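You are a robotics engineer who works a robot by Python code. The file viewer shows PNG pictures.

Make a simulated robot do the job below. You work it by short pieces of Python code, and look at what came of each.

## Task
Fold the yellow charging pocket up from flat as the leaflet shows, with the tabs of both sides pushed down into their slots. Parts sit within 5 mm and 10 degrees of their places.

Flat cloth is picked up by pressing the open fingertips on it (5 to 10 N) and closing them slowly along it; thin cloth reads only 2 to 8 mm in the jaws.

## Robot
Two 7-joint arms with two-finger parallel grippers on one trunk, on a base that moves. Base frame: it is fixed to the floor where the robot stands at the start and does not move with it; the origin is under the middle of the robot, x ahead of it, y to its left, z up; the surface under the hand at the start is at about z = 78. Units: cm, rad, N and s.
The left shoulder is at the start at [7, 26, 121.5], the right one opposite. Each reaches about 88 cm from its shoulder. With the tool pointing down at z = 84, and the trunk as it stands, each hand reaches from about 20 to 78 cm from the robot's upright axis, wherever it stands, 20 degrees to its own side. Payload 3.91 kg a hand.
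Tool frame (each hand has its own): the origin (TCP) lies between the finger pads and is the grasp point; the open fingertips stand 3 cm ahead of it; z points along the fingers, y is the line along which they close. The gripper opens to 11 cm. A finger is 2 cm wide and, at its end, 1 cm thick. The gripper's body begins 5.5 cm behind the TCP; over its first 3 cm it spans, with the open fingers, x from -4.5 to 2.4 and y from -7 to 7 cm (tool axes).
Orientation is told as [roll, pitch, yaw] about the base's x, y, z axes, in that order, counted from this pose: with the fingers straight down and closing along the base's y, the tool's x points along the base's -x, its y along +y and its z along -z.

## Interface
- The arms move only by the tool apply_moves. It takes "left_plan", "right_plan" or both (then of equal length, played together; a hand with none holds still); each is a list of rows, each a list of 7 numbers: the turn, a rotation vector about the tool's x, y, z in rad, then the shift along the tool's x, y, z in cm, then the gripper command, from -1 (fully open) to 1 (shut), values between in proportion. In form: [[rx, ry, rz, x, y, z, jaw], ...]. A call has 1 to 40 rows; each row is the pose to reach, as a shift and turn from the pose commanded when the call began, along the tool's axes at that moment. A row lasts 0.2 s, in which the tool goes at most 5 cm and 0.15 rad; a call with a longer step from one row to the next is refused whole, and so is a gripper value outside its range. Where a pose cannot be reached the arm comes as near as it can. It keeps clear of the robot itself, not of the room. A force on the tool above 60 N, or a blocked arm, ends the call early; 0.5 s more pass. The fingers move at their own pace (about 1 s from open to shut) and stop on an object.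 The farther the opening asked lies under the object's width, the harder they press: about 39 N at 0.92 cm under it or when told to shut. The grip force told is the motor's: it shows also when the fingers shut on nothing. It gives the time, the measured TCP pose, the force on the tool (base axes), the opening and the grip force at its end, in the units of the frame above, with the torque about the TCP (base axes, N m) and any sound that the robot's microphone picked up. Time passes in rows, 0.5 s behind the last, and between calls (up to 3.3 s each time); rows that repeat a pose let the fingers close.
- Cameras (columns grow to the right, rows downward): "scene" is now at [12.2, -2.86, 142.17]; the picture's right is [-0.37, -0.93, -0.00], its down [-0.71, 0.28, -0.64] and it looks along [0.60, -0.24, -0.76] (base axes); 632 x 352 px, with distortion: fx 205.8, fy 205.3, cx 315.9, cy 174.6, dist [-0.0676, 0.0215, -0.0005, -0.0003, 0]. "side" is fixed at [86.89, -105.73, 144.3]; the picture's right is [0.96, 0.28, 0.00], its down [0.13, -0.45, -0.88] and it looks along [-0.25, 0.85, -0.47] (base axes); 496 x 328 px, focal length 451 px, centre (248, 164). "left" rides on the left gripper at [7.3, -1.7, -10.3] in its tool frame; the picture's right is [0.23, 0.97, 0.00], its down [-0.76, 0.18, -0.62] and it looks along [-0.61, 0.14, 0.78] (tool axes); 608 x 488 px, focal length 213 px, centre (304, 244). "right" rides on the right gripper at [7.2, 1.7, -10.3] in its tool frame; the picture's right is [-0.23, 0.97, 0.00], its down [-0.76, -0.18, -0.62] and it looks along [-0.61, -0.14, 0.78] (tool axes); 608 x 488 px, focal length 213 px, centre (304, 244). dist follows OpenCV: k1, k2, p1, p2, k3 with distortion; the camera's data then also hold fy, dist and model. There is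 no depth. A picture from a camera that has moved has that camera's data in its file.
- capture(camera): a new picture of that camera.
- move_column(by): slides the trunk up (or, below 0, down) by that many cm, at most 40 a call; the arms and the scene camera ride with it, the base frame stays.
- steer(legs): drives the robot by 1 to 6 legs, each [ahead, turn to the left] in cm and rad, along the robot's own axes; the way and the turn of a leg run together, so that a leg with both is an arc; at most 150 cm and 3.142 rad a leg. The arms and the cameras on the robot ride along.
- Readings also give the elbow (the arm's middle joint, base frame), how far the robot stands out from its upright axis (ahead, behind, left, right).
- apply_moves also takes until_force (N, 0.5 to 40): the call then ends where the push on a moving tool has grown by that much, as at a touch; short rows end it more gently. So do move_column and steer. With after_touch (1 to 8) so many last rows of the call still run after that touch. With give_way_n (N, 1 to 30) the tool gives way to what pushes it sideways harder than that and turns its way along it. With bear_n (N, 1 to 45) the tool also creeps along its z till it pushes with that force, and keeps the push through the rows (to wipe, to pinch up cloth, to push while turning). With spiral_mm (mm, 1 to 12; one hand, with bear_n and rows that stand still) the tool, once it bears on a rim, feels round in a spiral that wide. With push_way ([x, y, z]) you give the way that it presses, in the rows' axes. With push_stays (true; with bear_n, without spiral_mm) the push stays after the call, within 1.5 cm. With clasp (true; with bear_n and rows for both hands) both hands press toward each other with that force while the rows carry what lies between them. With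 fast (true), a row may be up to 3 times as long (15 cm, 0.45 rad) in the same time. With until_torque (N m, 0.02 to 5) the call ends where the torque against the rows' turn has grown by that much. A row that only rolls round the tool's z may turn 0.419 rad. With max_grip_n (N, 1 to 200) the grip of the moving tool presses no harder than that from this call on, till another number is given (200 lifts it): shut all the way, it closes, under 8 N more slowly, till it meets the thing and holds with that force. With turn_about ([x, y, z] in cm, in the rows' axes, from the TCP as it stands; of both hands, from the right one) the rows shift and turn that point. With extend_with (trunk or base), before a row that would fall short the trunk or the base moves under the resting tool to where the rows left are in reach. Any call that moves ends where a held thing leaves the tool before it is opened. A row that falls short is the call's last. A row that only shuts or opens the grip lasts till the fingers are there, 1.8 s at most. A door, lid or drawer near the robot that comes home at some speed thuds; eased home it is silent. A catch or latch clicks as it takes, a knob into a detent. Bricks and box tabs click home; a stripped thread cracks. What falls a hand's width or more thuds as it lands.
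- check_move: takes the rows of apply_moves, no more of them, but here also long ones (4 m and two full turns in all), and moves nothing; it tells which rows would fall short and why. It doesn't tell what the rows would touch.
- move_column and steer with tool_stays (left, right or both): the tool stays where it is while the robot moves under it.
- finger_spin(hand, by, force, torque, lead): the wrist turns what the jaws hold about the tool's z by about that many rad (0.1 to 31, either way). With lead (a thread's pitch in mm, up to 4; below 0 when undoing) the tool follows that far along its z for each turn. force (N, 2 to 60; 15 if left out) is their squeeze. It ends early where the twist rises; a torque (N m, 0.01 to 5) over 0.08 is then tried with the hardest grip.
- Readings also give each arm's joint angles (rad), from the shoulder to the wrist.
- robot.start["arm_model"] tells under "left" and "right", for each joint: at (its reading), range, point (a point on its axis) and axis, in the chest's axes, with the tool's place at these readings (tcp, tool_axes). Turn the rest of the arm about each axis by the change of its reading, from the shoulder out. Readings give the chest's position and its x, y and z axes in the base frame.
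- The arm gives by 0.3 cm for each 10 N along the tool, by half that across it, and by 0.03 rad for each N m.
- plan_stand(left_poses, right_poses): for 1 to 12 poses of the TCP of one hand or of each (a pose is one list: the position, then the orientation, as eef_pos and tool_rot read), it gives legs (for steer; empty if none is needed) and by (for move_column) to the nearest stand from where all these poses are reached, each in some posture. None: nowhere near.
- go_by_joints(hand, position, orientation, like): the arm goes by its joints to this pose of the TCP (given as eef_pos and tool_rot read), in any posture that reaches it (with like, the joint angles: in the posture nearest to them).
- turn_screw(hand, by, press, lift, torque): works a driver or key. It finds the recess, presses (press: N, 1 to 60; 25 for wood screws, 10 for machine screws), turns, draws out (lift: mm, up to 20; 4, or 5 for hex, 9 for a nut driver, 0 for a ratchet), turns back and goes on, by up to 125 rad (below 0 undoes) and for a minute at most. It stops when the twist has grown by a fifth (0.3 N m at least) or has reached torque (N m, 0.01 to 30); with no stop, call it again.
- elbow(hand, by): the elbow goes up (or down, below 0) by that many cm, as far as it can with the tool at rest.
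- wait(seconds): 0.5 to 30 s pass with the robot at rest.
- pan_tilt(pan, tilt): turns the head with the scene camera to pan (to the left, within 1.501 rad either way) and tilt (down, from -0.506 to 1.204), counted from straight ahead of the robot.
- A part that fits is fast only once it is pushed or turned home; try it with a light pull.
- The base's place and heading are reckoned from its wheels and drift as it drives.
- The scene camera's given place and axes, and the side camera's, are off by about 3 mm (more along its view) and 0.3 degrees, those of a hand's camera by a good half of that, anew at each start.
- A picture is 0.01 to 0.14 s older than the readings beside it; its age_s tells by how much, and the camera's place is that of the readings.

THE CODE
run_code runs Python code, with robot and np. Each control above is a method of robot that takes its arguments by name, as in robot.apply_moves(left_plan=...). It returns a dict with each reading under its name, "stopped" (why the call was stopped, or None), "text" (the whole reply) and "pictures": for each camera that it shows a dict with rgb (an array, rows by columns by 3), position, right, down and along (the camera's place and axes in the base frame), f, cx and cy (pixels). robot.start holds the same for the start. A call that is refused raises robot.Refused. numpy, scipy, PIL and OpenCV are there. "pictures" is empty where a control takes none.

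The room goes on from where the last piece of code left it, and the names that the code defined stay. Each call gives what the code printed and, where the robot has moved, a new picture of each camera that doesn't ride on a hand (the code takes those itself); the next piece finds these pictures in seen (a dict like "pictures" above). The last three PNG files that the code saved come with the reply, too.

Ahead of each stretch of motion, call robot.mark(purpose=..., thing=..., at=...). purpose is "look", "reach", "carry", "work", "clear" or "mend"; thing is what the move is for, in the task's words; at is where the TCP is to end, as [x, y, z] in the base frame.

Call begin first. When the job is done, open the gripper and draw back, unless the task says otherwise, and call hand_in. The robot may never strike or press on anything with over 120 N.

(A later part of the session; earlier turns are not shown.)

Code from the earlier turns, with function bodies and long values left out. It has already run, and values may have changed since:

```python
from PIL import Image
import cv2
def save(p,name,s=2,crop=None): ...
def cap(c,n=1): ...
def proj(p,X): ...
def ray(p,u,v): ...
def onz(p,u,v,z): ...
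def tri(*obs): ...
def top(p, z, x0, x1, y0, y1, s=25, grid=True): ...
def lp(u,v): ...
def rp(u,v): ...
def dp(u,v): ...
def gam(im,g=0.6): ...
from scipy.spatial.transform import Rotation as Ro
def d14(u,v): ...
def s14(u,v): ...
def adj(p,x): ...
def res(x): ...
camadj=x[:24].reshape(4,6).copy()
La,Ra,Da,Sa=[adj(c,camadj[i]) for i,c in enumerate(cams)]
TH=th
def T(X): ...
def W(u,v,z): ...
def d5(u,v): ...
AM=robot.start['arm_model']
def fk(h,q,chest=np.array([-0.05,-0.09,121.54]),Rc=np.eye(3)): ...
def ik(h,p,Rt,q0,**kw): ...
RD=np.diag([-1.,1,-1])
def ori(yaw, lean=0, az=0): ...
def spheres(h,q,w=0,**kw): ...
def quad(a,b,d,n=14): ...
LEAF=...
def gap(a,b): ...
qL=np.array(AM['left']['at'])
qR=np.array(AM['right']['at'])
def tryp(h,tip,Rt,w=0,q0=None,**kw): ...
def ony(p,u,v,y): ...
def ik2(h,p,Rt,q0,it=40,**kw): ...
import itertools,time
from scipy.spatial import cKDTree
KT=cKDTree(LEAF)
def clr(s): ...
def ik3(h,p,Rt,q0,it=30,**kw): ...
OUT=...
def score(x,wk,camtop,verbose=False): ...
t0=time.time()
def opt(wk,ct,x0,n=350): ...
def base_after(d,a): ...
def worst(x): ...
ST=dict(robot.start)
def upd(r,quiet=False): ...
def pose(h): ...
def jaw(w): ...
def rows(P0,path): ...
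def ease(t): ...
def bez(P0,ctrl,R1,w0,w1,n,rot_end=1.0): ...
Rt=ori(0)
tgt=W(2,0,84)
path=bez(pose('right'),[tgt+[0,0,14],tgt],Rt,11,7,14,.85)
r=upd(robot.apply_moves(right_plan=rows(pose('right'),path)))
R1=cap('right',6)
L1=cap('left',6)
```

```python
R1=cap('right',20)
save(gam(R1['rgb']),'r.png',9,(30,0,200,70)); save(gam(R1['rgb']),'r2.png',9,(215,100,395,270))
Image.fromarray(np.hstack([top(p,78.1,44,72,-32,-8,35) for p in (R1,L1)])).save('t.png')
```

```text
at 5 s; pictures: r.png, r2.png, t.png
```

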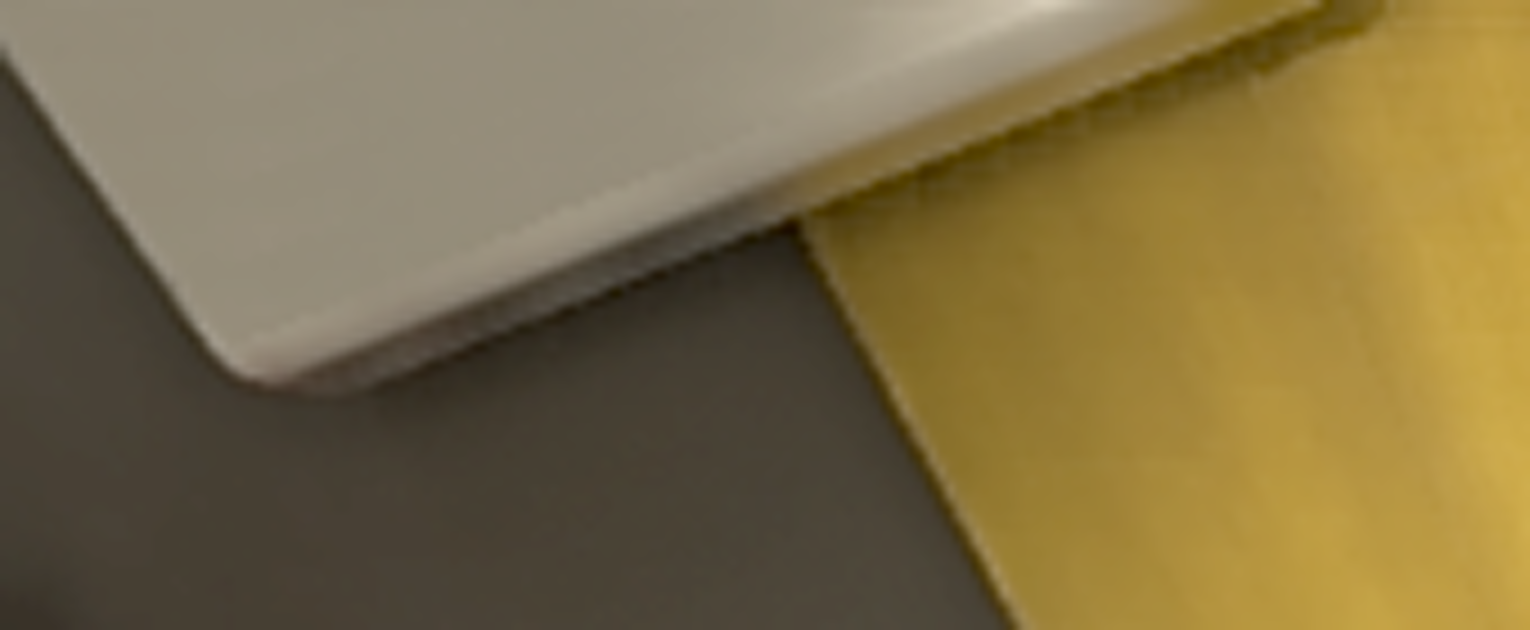

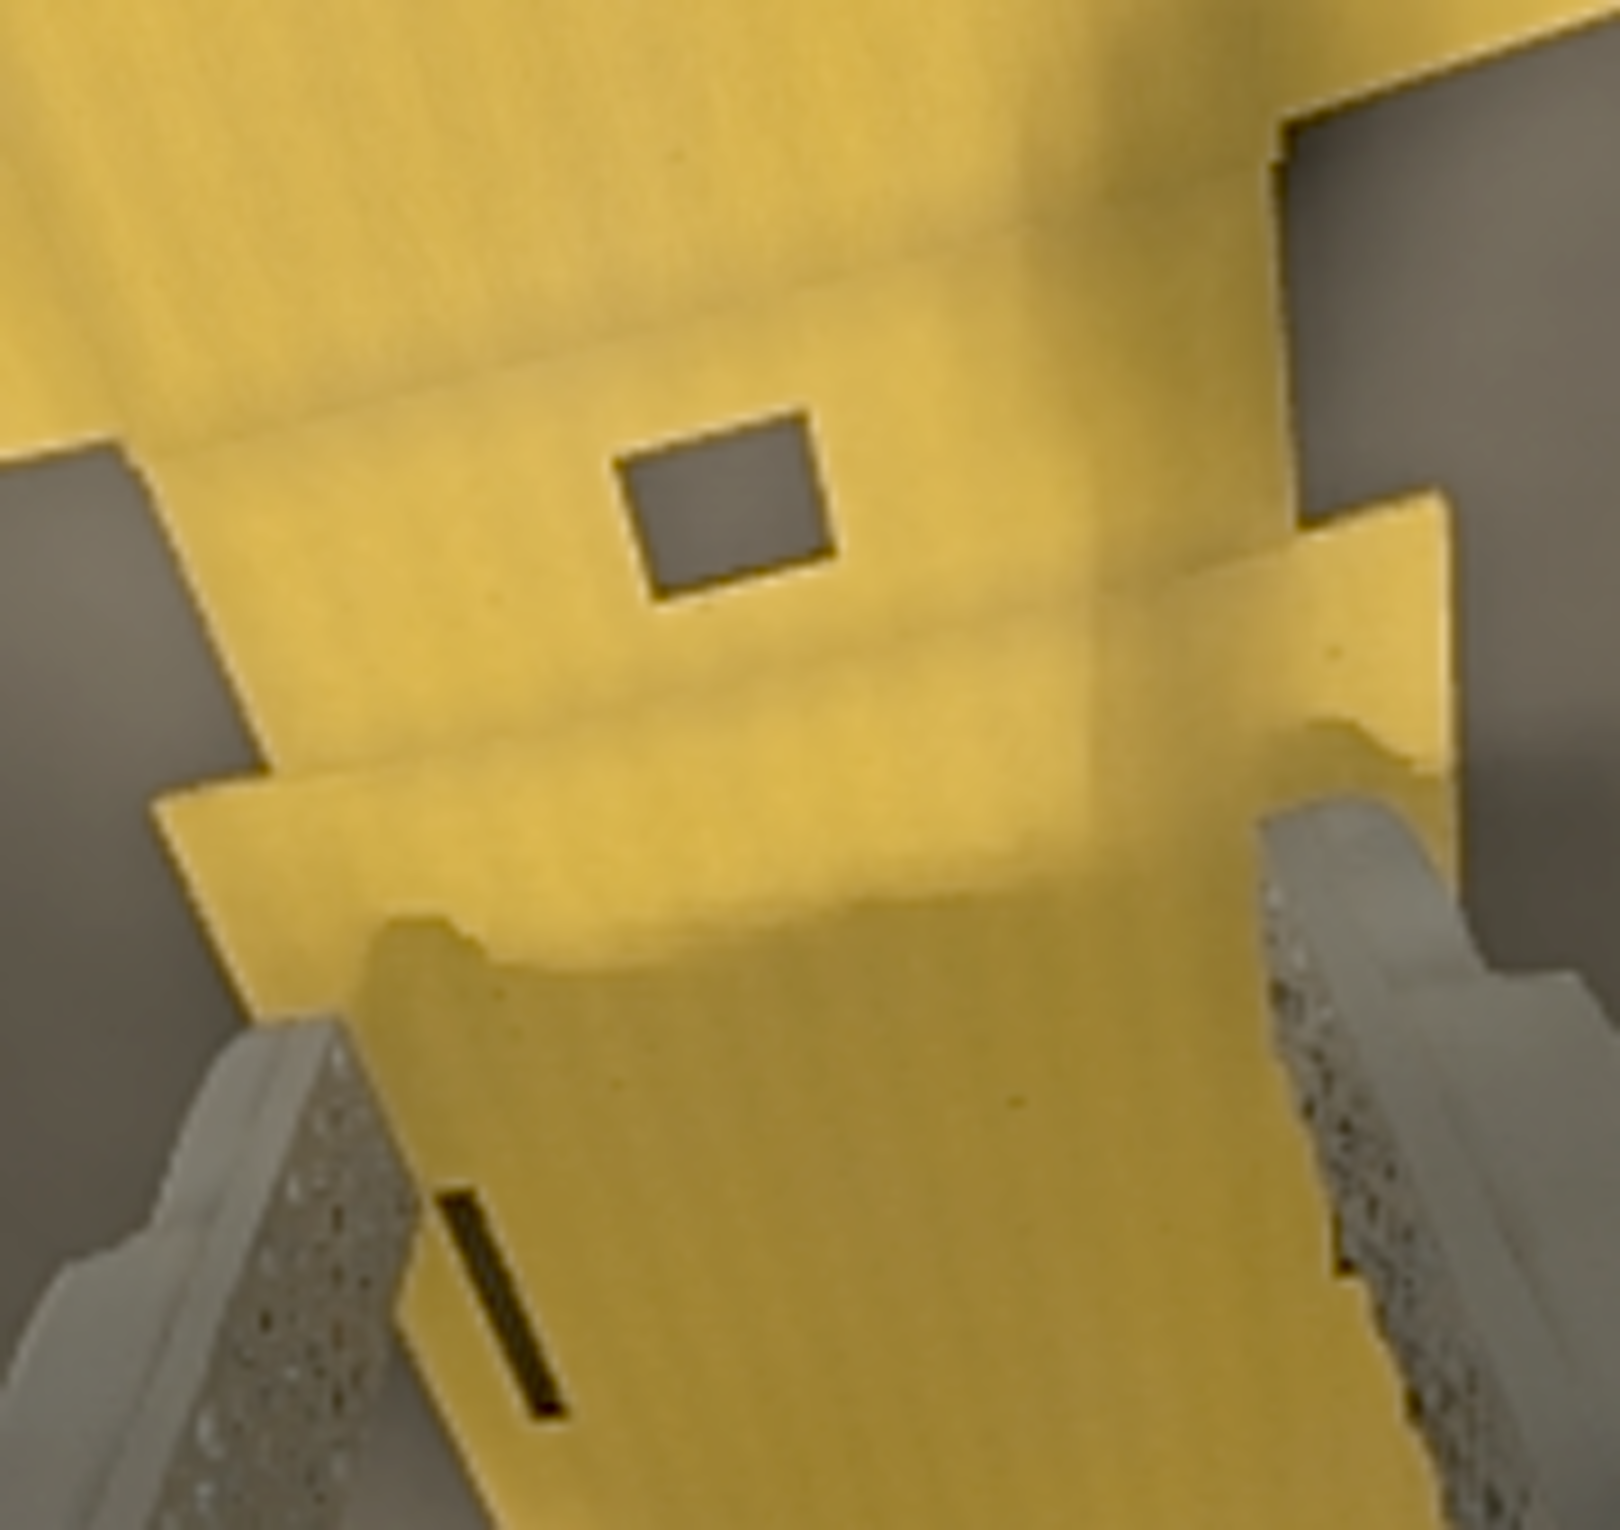

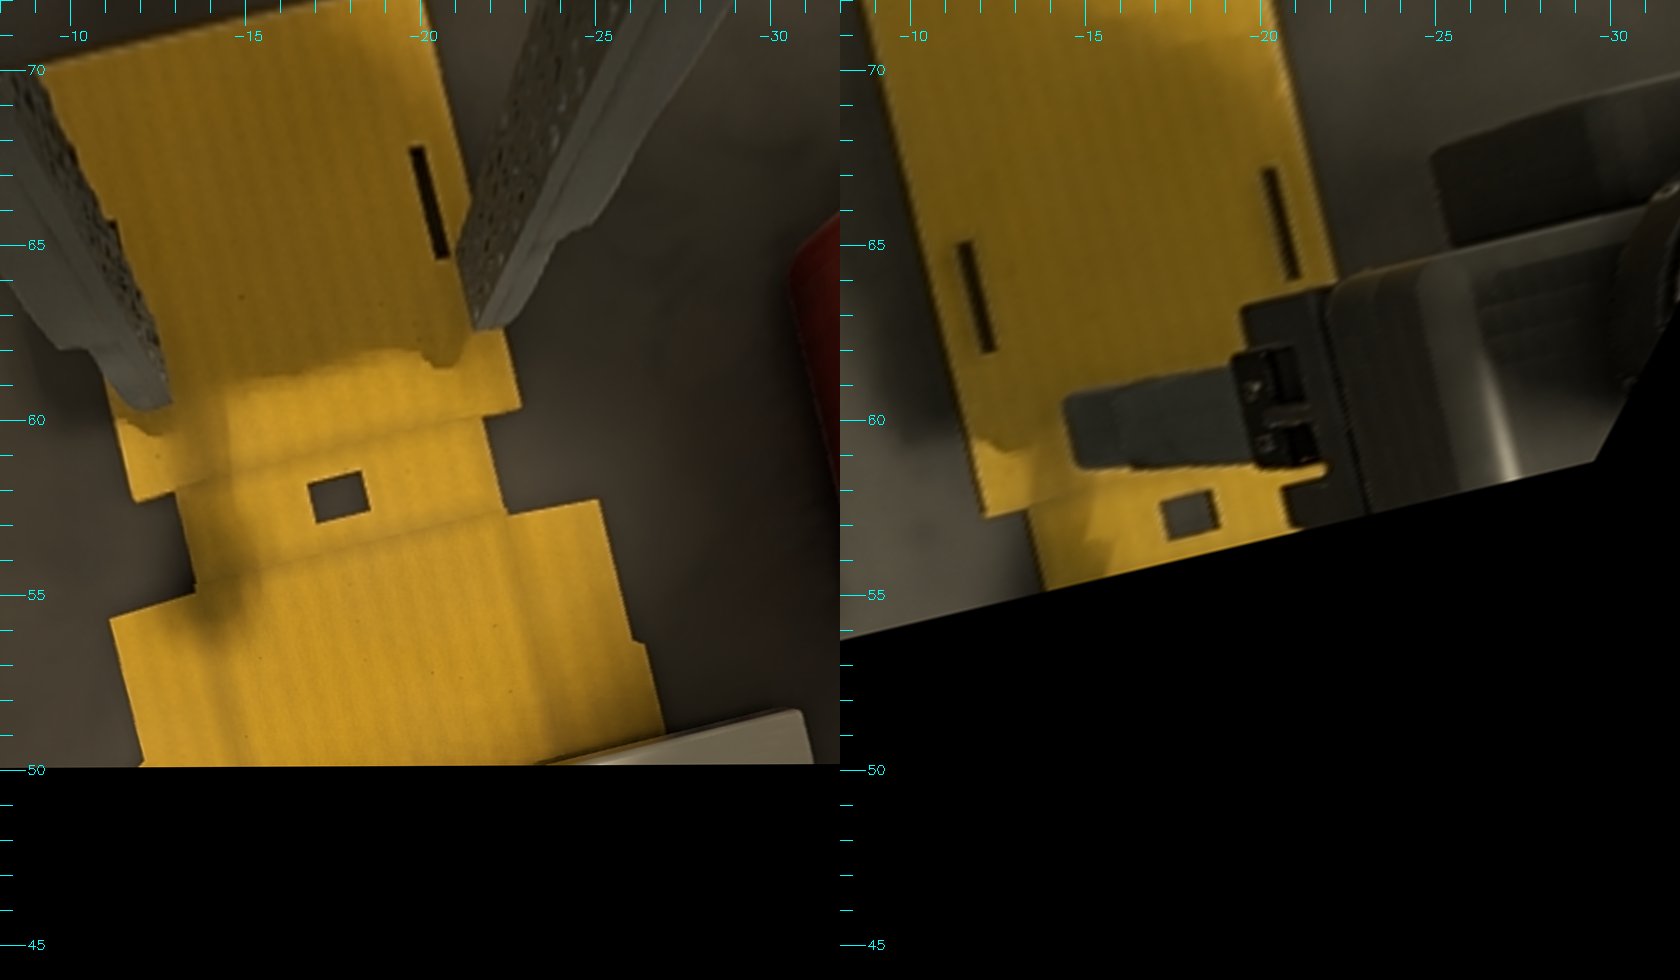

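```python
robot.mark(purpose='reach',thing='yellow charging pocket',at=list(map(float,W(2,0,81.2))))
j=jaw(7)
zs=[0.5,1.0,1.5,1.9,2.2]+list(np.arange(2.35,3.7,0.12))
r=upd(robot.apply_moves(right_plan=[[0,0,0,0,0,float(z),j] for z in zs],until_force=5)); print(r['text'])
R2=cap('right',8); save(R2,'r.png',3)
```

```text
t 8.0 stopped stopped in row 13 (right hand): the force on the tool changed by as much as was asked; the commanded pose now lies on the row's line, as far along as the tool got {"right joints allow a turn about the tool's z of": [0.349, -5.76], 'stopped in row 13 (right hand)': "the force on the tool changed by as much as was asked; the commanded pose now lies on the row's line, as far along as the tool got"}
  left tip [ 11.98  24.57 102.85] rot [0.06 0.17 0.17] F [0.3, -0.1, -0.6] M [0.03, -0.02, -0.01] w 10.99 0.1
  right tip [ 2.12  0.12 78.26] rot [ 0.06  0.11 13.41] F [-0.5, -0.1, 1.5] M [-0.02, 0.04, 0.01] w 6.99 0.0
time: 8.0
left_eef_pos: [64.66, 8.97, 105.85]
left_tool_rot: [0.001, 0.003, 0.003]
left_wrist_force: [0.3, -0.1, -0.6]
left_wrist_torque: [0.03, -0.02, -0.01]
left_width: 10.99
left_grip_force: 0.1
left_joint angles: [1.908, 0.175, -1.766, 1.501, -1.461, 0.342, 2.883]
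left_elbow: [52.7, 29.62, 133.37]
right_eef_pos: [60.79, -17.1, 81.26]
right_tool_rot: [0.001, 0.002, 0.234]
right_wrist_force: [-0.5, -0.1, 1.5]
right_wrist_torque: [-0.02, 0.04, 0.01]
right_width: 6.99
right_grip_force: 0.0
right_joint angles: [1.573, 0.337, -2.107, 1.658, -1.038, -0.042, 2.649]
right_elbow: [53.51, -35.69, 120.11]
right joints allow a turn about the tool's z of: [0.349, -5.76]
trunk travel left (down, up): [-72.5, 21.5]
robot x, y, heading: [9.91, -0.3, -0.001]
stands out: [59.6, 28.4, 36.4, 43.7]
chest position: [9.71, 0.02, 121.54]
chest axes: [[1.0, 0.0034, -0.0001], [-0.0034, 1.0, -0.0002], [0.0001, 0.0002, 1.0]]
head pan, tilt: [-0.379, 0.869]
stopped in row 13 (right hand): the force on the tool changed by as much as was asked; the commanded pose now lies on the row's line, as far along as the tool got
at 8 s; pictures: scene, side, r.png
```

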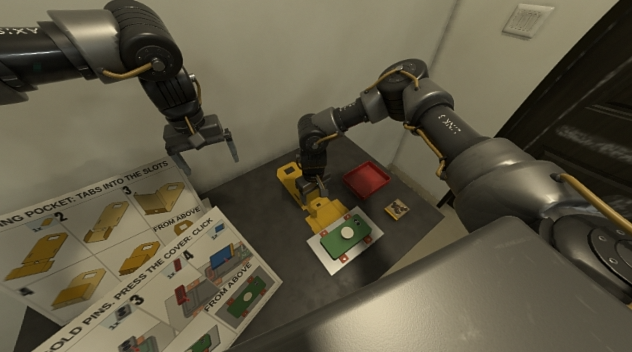

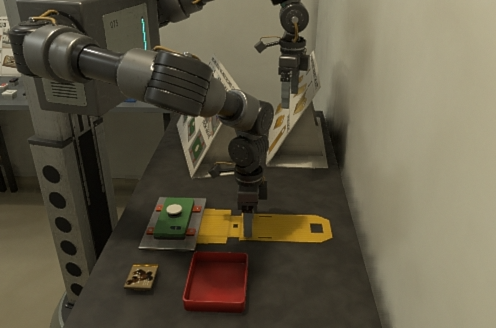

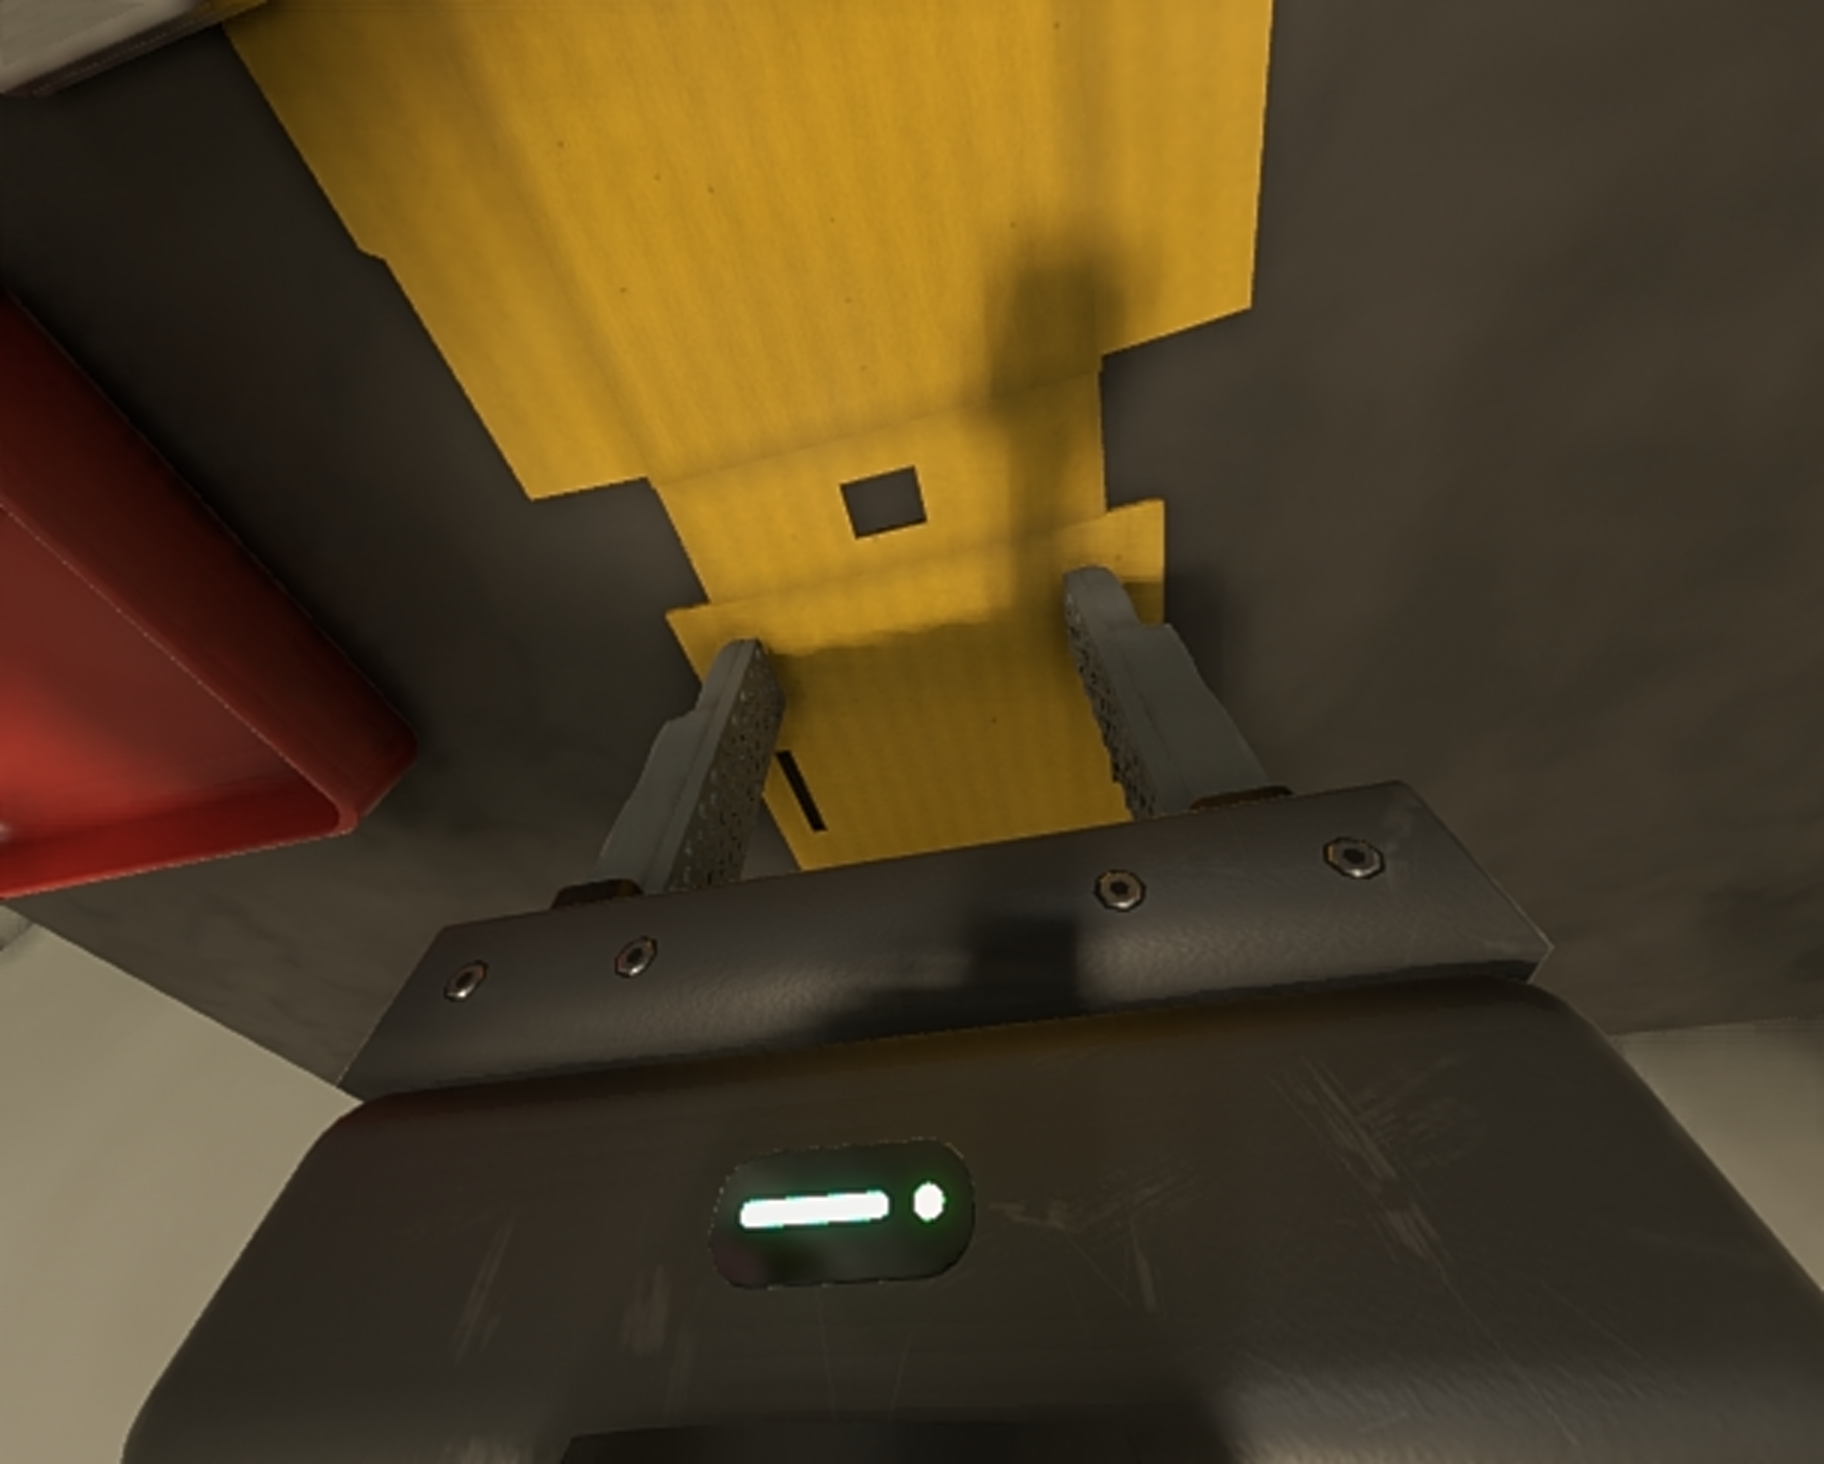

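```python
robot.mark(purpose='work',thing='slide the yellow charging pocket out from under the plate',at=list(map(float,W(4.6,0,81.2))))
pl=[[0,0,0,0,0,.15,j],[0,0,0,0,0,.3,j]]+[[0,0,0,-2.5*ease(i/7),0,.3,j] for i in range(1,8)]
r=upd(robot.apply_moves(right_plan=pl))
R3=cap('right',8); save(R3,'r.png',2); save(cap('side',8),'d.png',6,(120,170,350,320))
```

```text
t 10.0 stopped None {"right joints allow a turn about the tool's z of": [0.524, -5.76]}
  left tip [ 11.91  24.78 102.69] rot [0.06 0.06 0.17] F [0.4, -0.1, 0.1] M [0.04, -0.02, -0.04] w 10.99 0.0
  right tip [ 4.35  0.14 78.29] rot [ 0.06  0.11 13.41] F [-4.3, -2.0, 7.5] M [-0.11, 0.07, -0.02] w 6.99 0.1
at 10 s; pictures: scene, side, r.png, d.png
```

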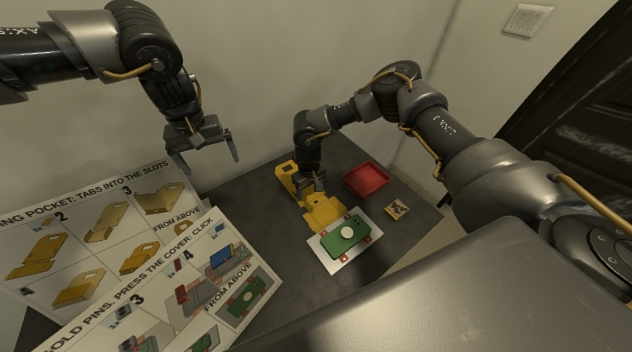

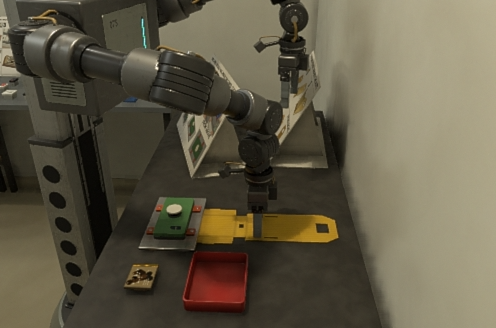

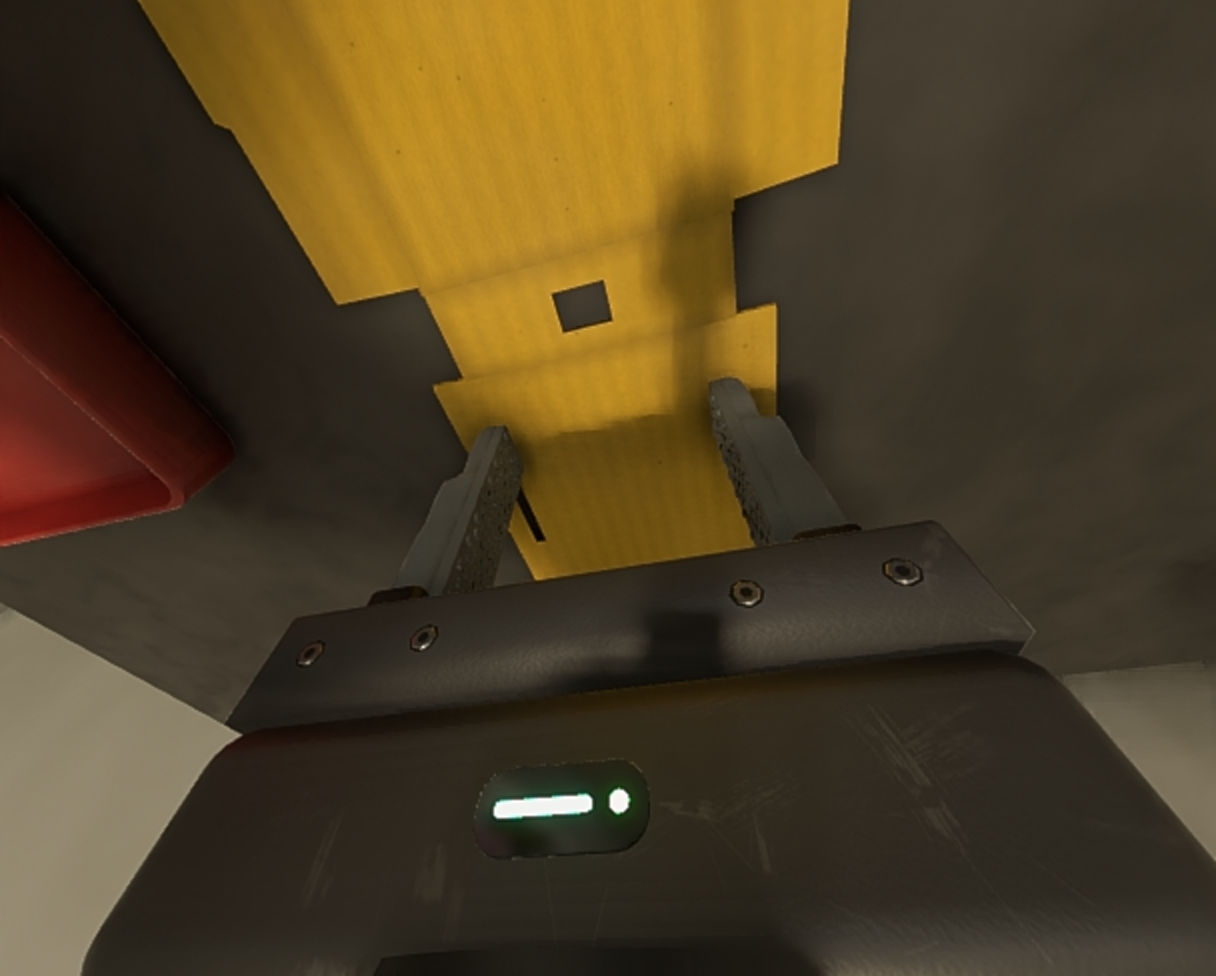

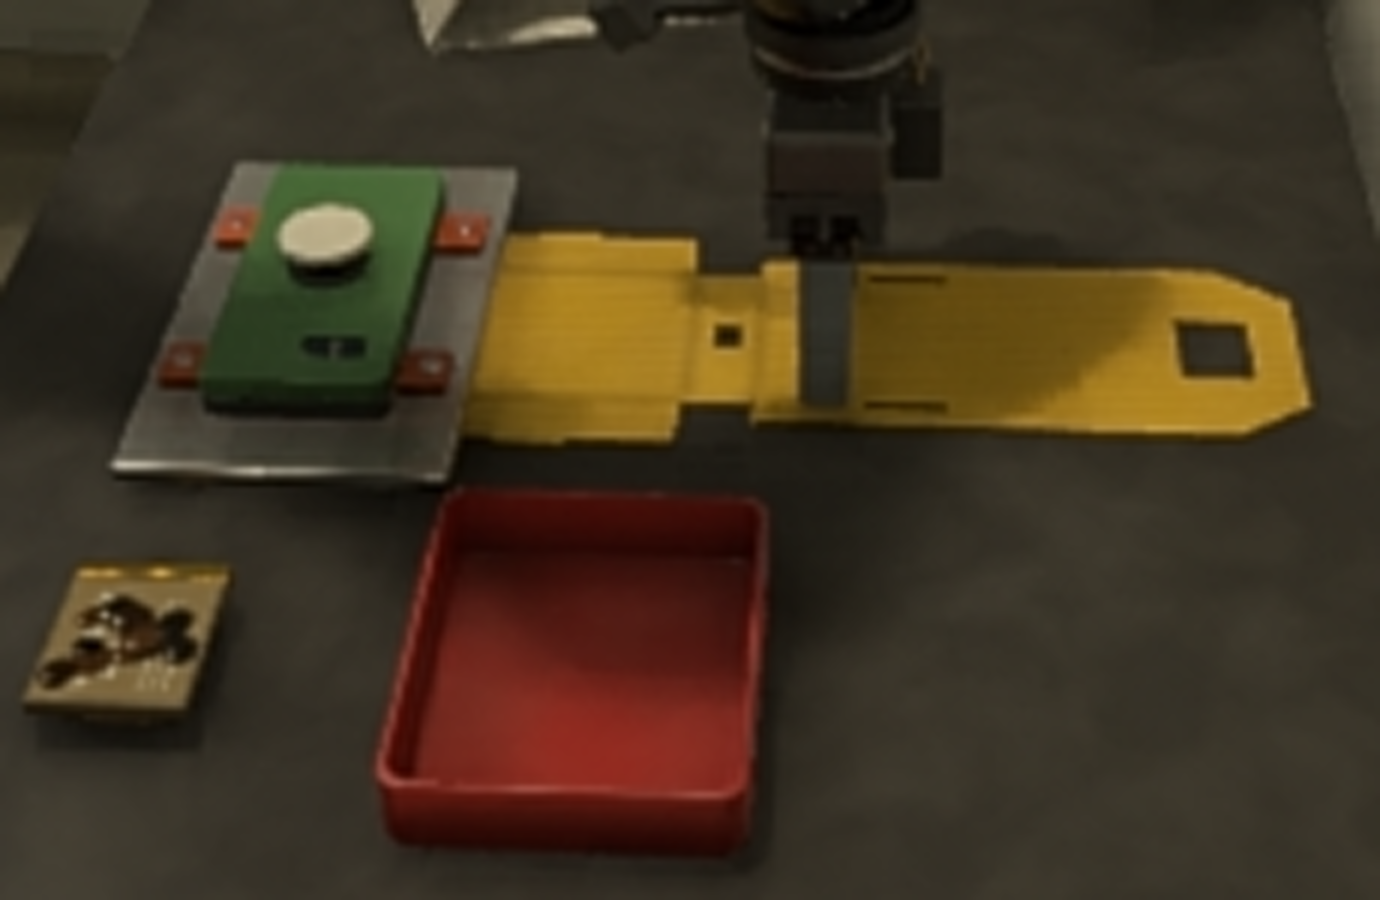

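```python
robot.mark(purpose='work',thing='slide the yellow charging pocket out from under the plate',at=list(map(float,W(6.8,0,81.2))))
pl=[[0,0,0,0,0,.2,j]]+[[0,0,0,-2.5*ease(i/7),0,.22,j] for i in range(1,8)]
r=upd(robot.apply_moves(right_plan=pl))
R3=cap('right',8); save(R3,'r.png',2); D3=cap('side',8); save(gam(D3['rgb'],.8),'d.png',6,(120,170,350,320)); S3=cap('scene',8); save(S3,'s.png',10,(260,150,400,280))
```

```text
t 11.8 stopped None {"right joints allow a turn about the tool's z of": [0.524, -5.76]}
  left tip [ 11.83  24.81 102.73] rot [ 0.06 -0.17  0.23] F [0.5, 0.0, 0.4] M [0.01, -0.05, -0.01] w 10.99 0.0
  right tip [ 6.81  0.08 78.35] rot [ 0.06  0.11 13.41] F [-5.2, -1.9, 14.1] M [-0.05, 0.13, 0.0] w 6.98 0.1
at 12 s; pictures: scene, side, r.png, d.png, s.png
```

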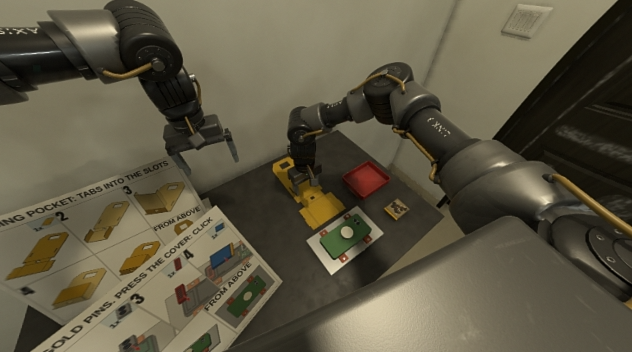

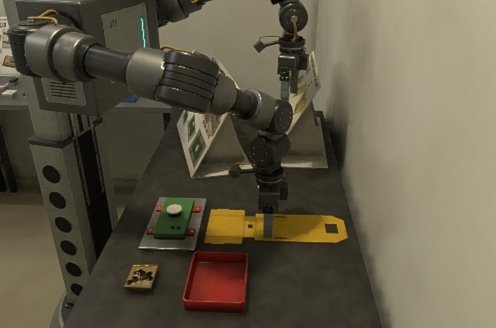

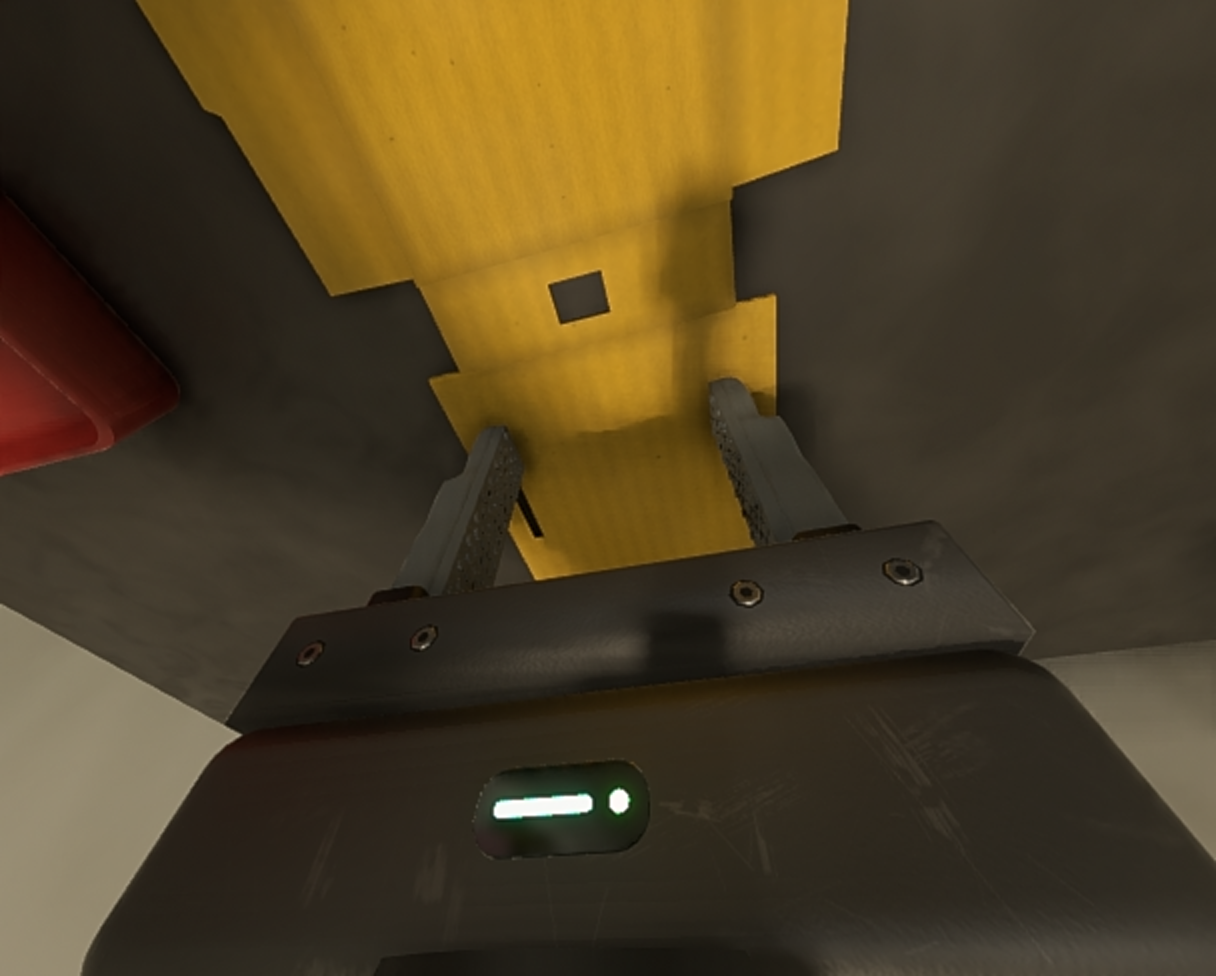

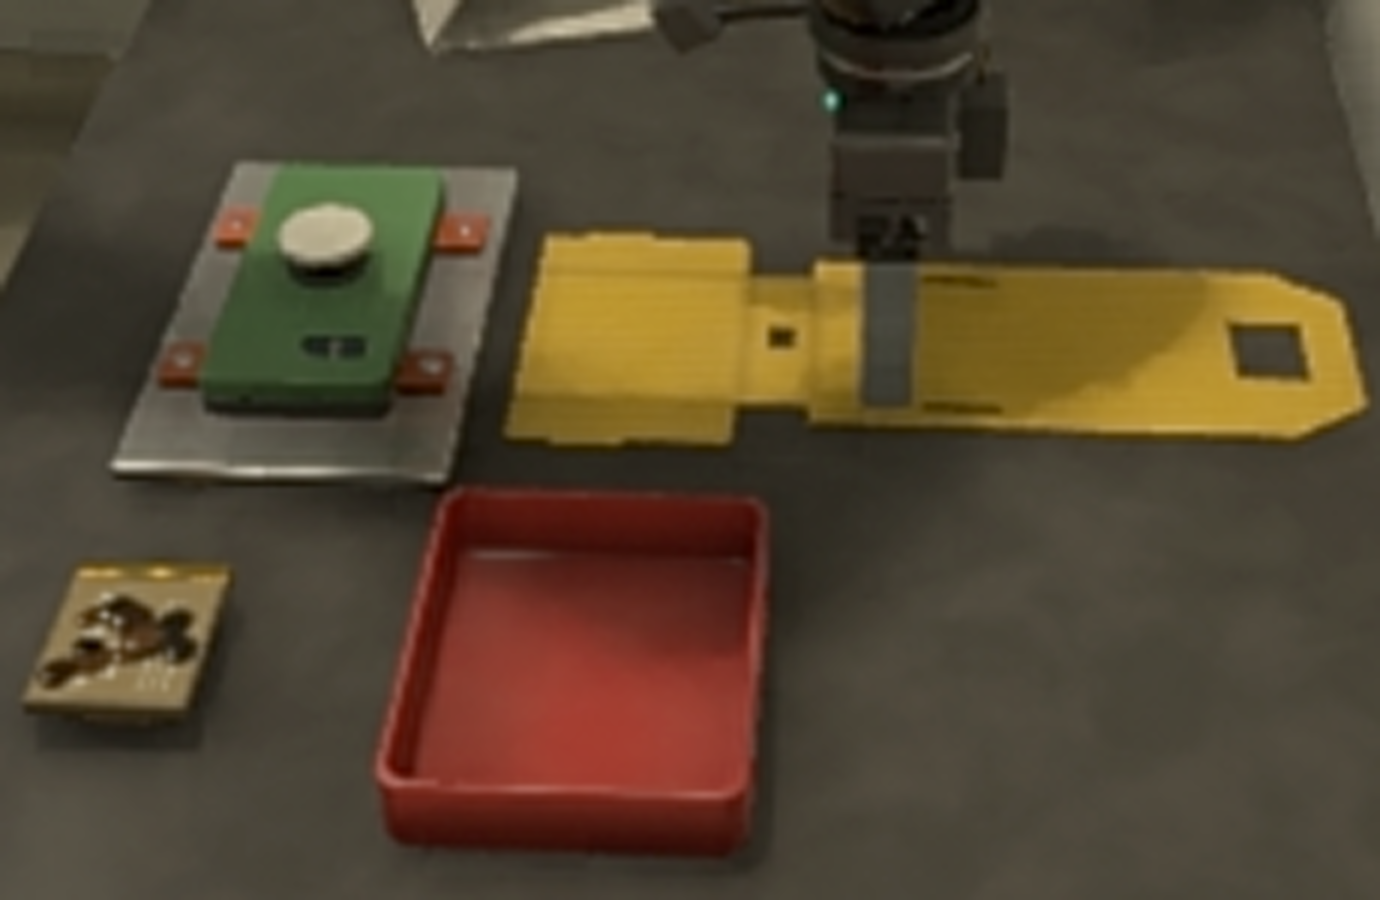

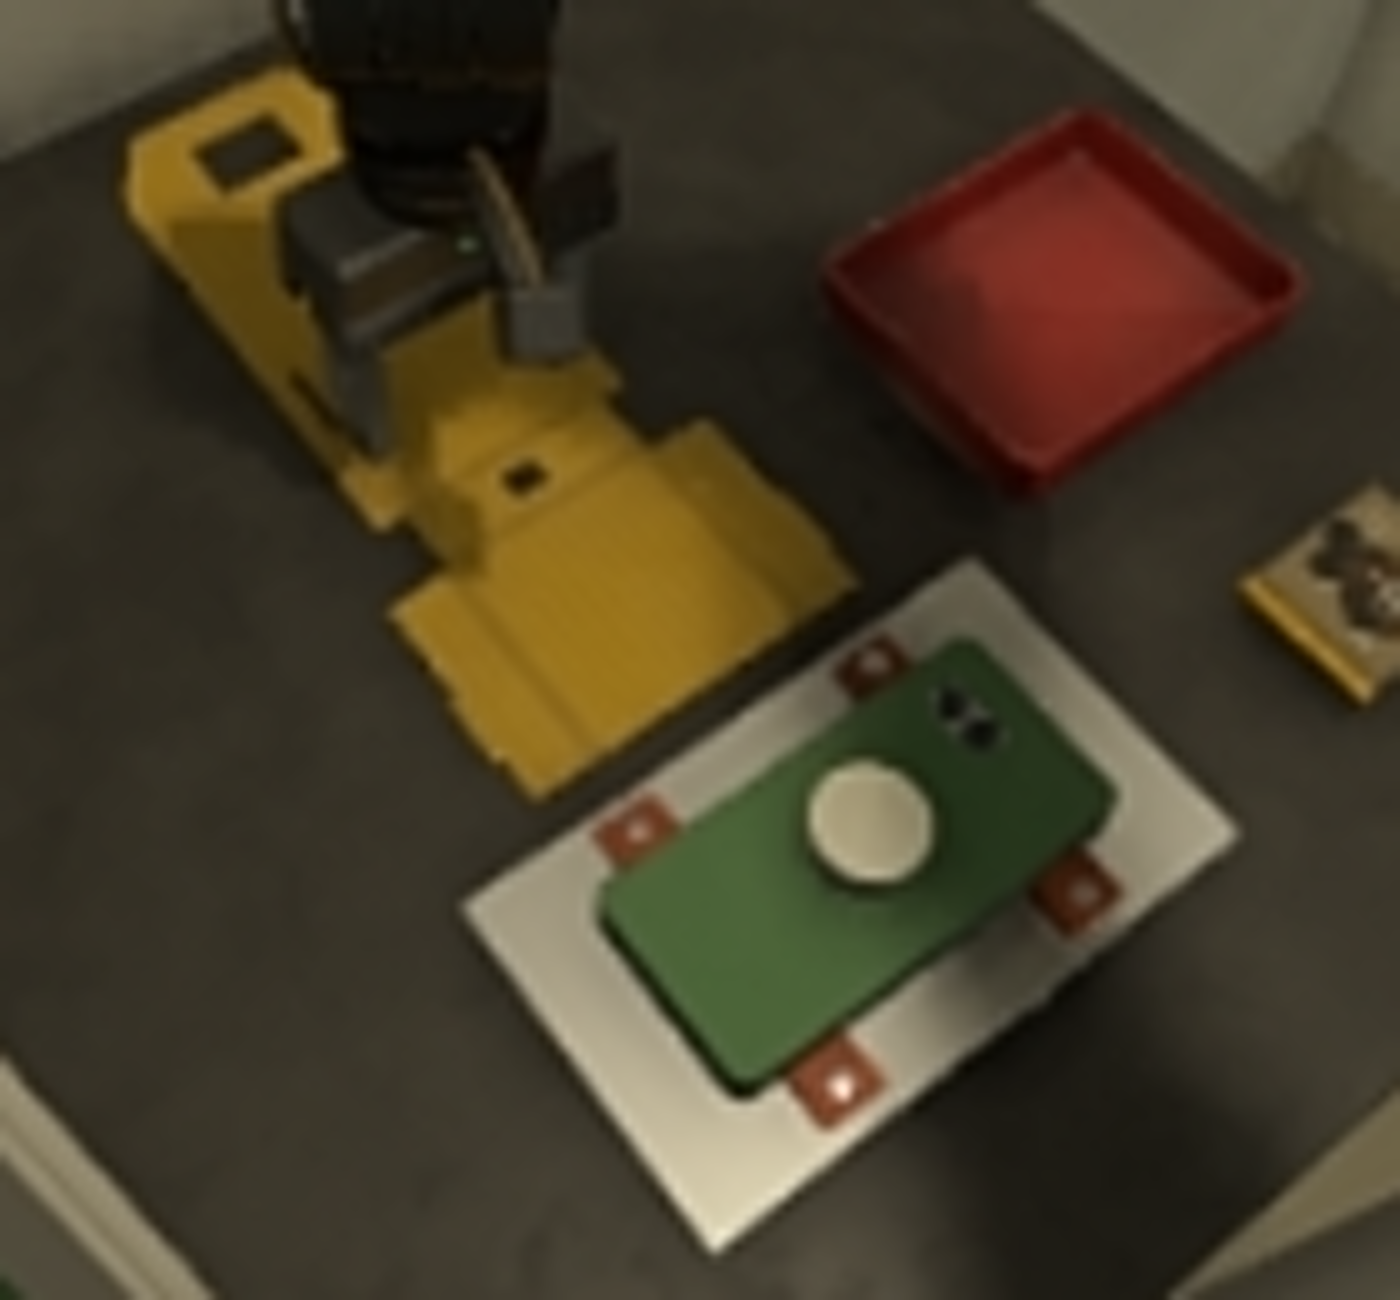

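```python
from scipy.ndimage import map_coordinates
def yel(im):
    im=im.astype(float); return (im[...,0]+im[...,1])/2-im[...,2]
def topP(p,Op,ph,z,a0,a1,b0,b1,s=50):
    e1=np.array([np.cos(ph),np.sin(ph),0]);e2=np.array([-np.sin(ph),np.cos(ph),0])
    aa=a1-np.arange(int((a1-a0)*s))/s; bb=b1-np.arange(int((b1-b0)*s))/s
    Bm,A=np.meshgrid(bb,aa); X=np.array([Op[0],Op[1],z])+A[...,None]*e1+Bm[...,None]*e2
    uv=proj(p,X).astype(np.float32); im=cv2.remap(p['rgb'],uv[...,0],uv[...,1],cv2.INTER_CUBIC)
    for a in range(int(np.ceil(a0)),int(a1)+1):
        for b in range(int(np.ceil(b0)),int(b1)+1): cv2.circle(im,(int((b1-b)*s),int((a1-a)*s)),1 if (a%5 or b%5) else 3,(0,0,255),-1)
        cv2.putText(im,str(a),(2,int((a1-a)*s)+4),0,0.4,(0,255,255),1)
    for b in range(int(np.ceil(b0)),int(b1)+1): cv2.putText(im,str(b),(int((b1-b)*s)-6,12),0,0.4,(0,255,255),1)
    return im
L3=cap('left',8)
Image.fromarray(np.hstack([topP(R1,W(0,0,0),TH,78.3,-13,9,-8,9,38),topP(R3,W(3.5,0,0),TH,78.3,-13,9,-8,9,38),topP(adj(D3,camadj[2]),W(3.5,0,0),TH,78.11,-13,9,-8,9,38)])).save('t.png')
for nm,(u,v_) in dict(flapR=(332,295),botR2=(414,281),botR1=(458,372),backR=(428,378),flapL=(838,149),botL2=(733,187),botL1=(735,302),backL=(776,293),tabR=(221,116),tabR1=(203,108)).items():
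    print(nm,T(onz(R3,(u+.5)/2-.5,(v_+.5)/2-.5,78.33)))
for nm,(u,v_) in dict(eL=(544,234),eR=(504,437),bL=(816,261),bR=(808,422)).items(): print(nm,T(onz(Da,*dp(u,v_)[1:],78.11)))
for phi,pu,pv,hl,haz in[(45,5.5,1.3,15,58),(45,5.5,1.3,20,65),(40,5.5,1,20,70),(35,5.5,0.5,22,75),(30,5.5,0,25,80),(55,5,2,15,58)]:
    x_=np.array([*base_after(9.8,0),0,phi,pu,pv,hl,haz]); score(x_,'right',0,True); print(phi,np.array(worst(x_)).tolist())
```

```text
flapR [ 0.94 -6.79 78.33]
botR2 [ 1.15 -4.25 78.33]
botR1 [ 3.98 -4.24 78.33]
backR [ 3.94 -5.3  78.33]
flapL [ 0.84  7.34 78.33]
botL2 [ 1.02  4.8  78.33]
botL1 [ 3.86  4.71 78.33]
backL [ 3.88  5.89 78.33]
tabR [-3.15 -6.86 78.33]
tabR1 [-3.37 -7.16 78.33]
eL [-8.38  7.26 78.11]
eR [-8.17 -7.16 78.11]
bL [ 3.68  5.72 78.11]
bR [ 3.76 -5.62 78.11]
right 0 [-43.44  28.68 -13.54   0.    45.     5.5    1.3   15.    58.  ] 
 err [0. 0. 0. 0. 0. 0. 0. 0. 0.] clr [3.53 4.51] gap 3.0 0 
 [ 1.51  0.06 -2.07  1.16 -0.82  0.12  1.65] 
 [ 1.48 -0.01 -2.17  1.11 -1.3  -0.36  1.54] [ 1.73  0.79 -1.94  1.94 -0.7   0.28  1.99]
45 [[-0.77, 3.5], [-0.89, 3.5], [-1.0, 3.5], [-1.1, 3.5], [-1.18, 3.3]]
right 0 [-43.44  28.68 -13.54   0.    45.     5.5    1.3   20.    65.  ] 
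 err [0. 0. 0. 0. 0. 0. 0. 0. 0.] clr [3.58 5.63] gap 2.8 0 
 [ 1.49  0.13 -2.03  1.29 -0.76 -0.02  1.78] 
 [ 1.48 -0.01 -2.17  1.11 -1.3  -0.36  1.54] [ 1.73  0.79 -1.94  1.94 -0.7   0.28  1.99]
45 [[-0.71, 3.6], [-0.82, 3.6], [-0.93, 3.5], [-1.04, 3.0], [-1.13, 2.3]]
right 0 [-43.44  28.68 -13.54   0.    40.     5.5    1.    20.    70.  ] 
 err [0. 0. 0. 0. 0. 0. 0. 0. 0.] clr [4.6  4.64] gap 2.1 0 
 [ 1.49  0.08 -2.04  1.2  -0.75  0.02  1.76] 
 [ 1.47 -0.   -2.17  1.08 -1.3  -0.35  1.64] [ 1.73  0.8  -1.93  1.97 -0.71  0.27  2.1 ]
40 [[-0.71, 4.6], [-0.82, 4.5], [-0.93, 4.2], [-1.03, 3.5], [-1.11, 2.8]]
right 0 [-43.44  28.68 -13.54   0.    35.     5.5    0.5   22.    75.  ] 
 err [0. 0. 0. 0. 0. 0. 0. 0. 0.] clr [5.06 3.82] gap 1.6 0 
 [ 1.48  0.05 -2.04  1.13 -0.72  0.05  1.74] 
 [ 1.46  0.   -2.16  1.05 -1.3  -0.38  1.75] [ 1.73  0.8  -1.93  2.   -0.72  0.28  2.19]
35 [[-0.68, 5.1], [-0.78, 4.9], [-0.89, 4.3], [-0.98, 3.6], [-1.06, 2.9]]
right 0 [-43.44  28.68 -13.54   0.    30.     5.5    0.    25.    80.  ] 
 err [0. 0. 0. 0. 0. 0. 0. 0. 0.] clr [5.12 3.2 ] gap 1.2 0 
 [ 1.46  0.03 -2.04  1.08 -0.66  0.05  1.73] 
 [ 1.45  0.02 -2.16  1.03 -1.29 -0.44  1.86] [ 1.73  0.79 -1.93  2.03 -0.74  0.3   2.29]
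30 [[-0.63, 5.2], [-0.73, 4.8], [-0.83, 4.2], [-0.92, 3.6], [-1.0, 2.7]]
right 0 [-43.44  28.68 -13.54   0.    55.     5.     2.    15.    58.  ] 
 err [0. 0. 0. 0. 0. 0. 0. 0. 0.] clr [3.98 8.47] gap 3.0 0 
 [ 1.51  0.15 -2.02  1.41 -0.86 -0.08  1.91] 
 [ 1.5  -0.01 -2.18  1.21 -1.28 -0.38  1.35] [ 1.75  0.78 -1.95  1.9  -0.69  0.32  1.79]
55 [[-0.8, 4.0], [-0.92, 4.0], [-1.04, 4.0], [-1.16, 4.0], [-1.26, 2.9]]
at 12 s; pictures: t.png
```

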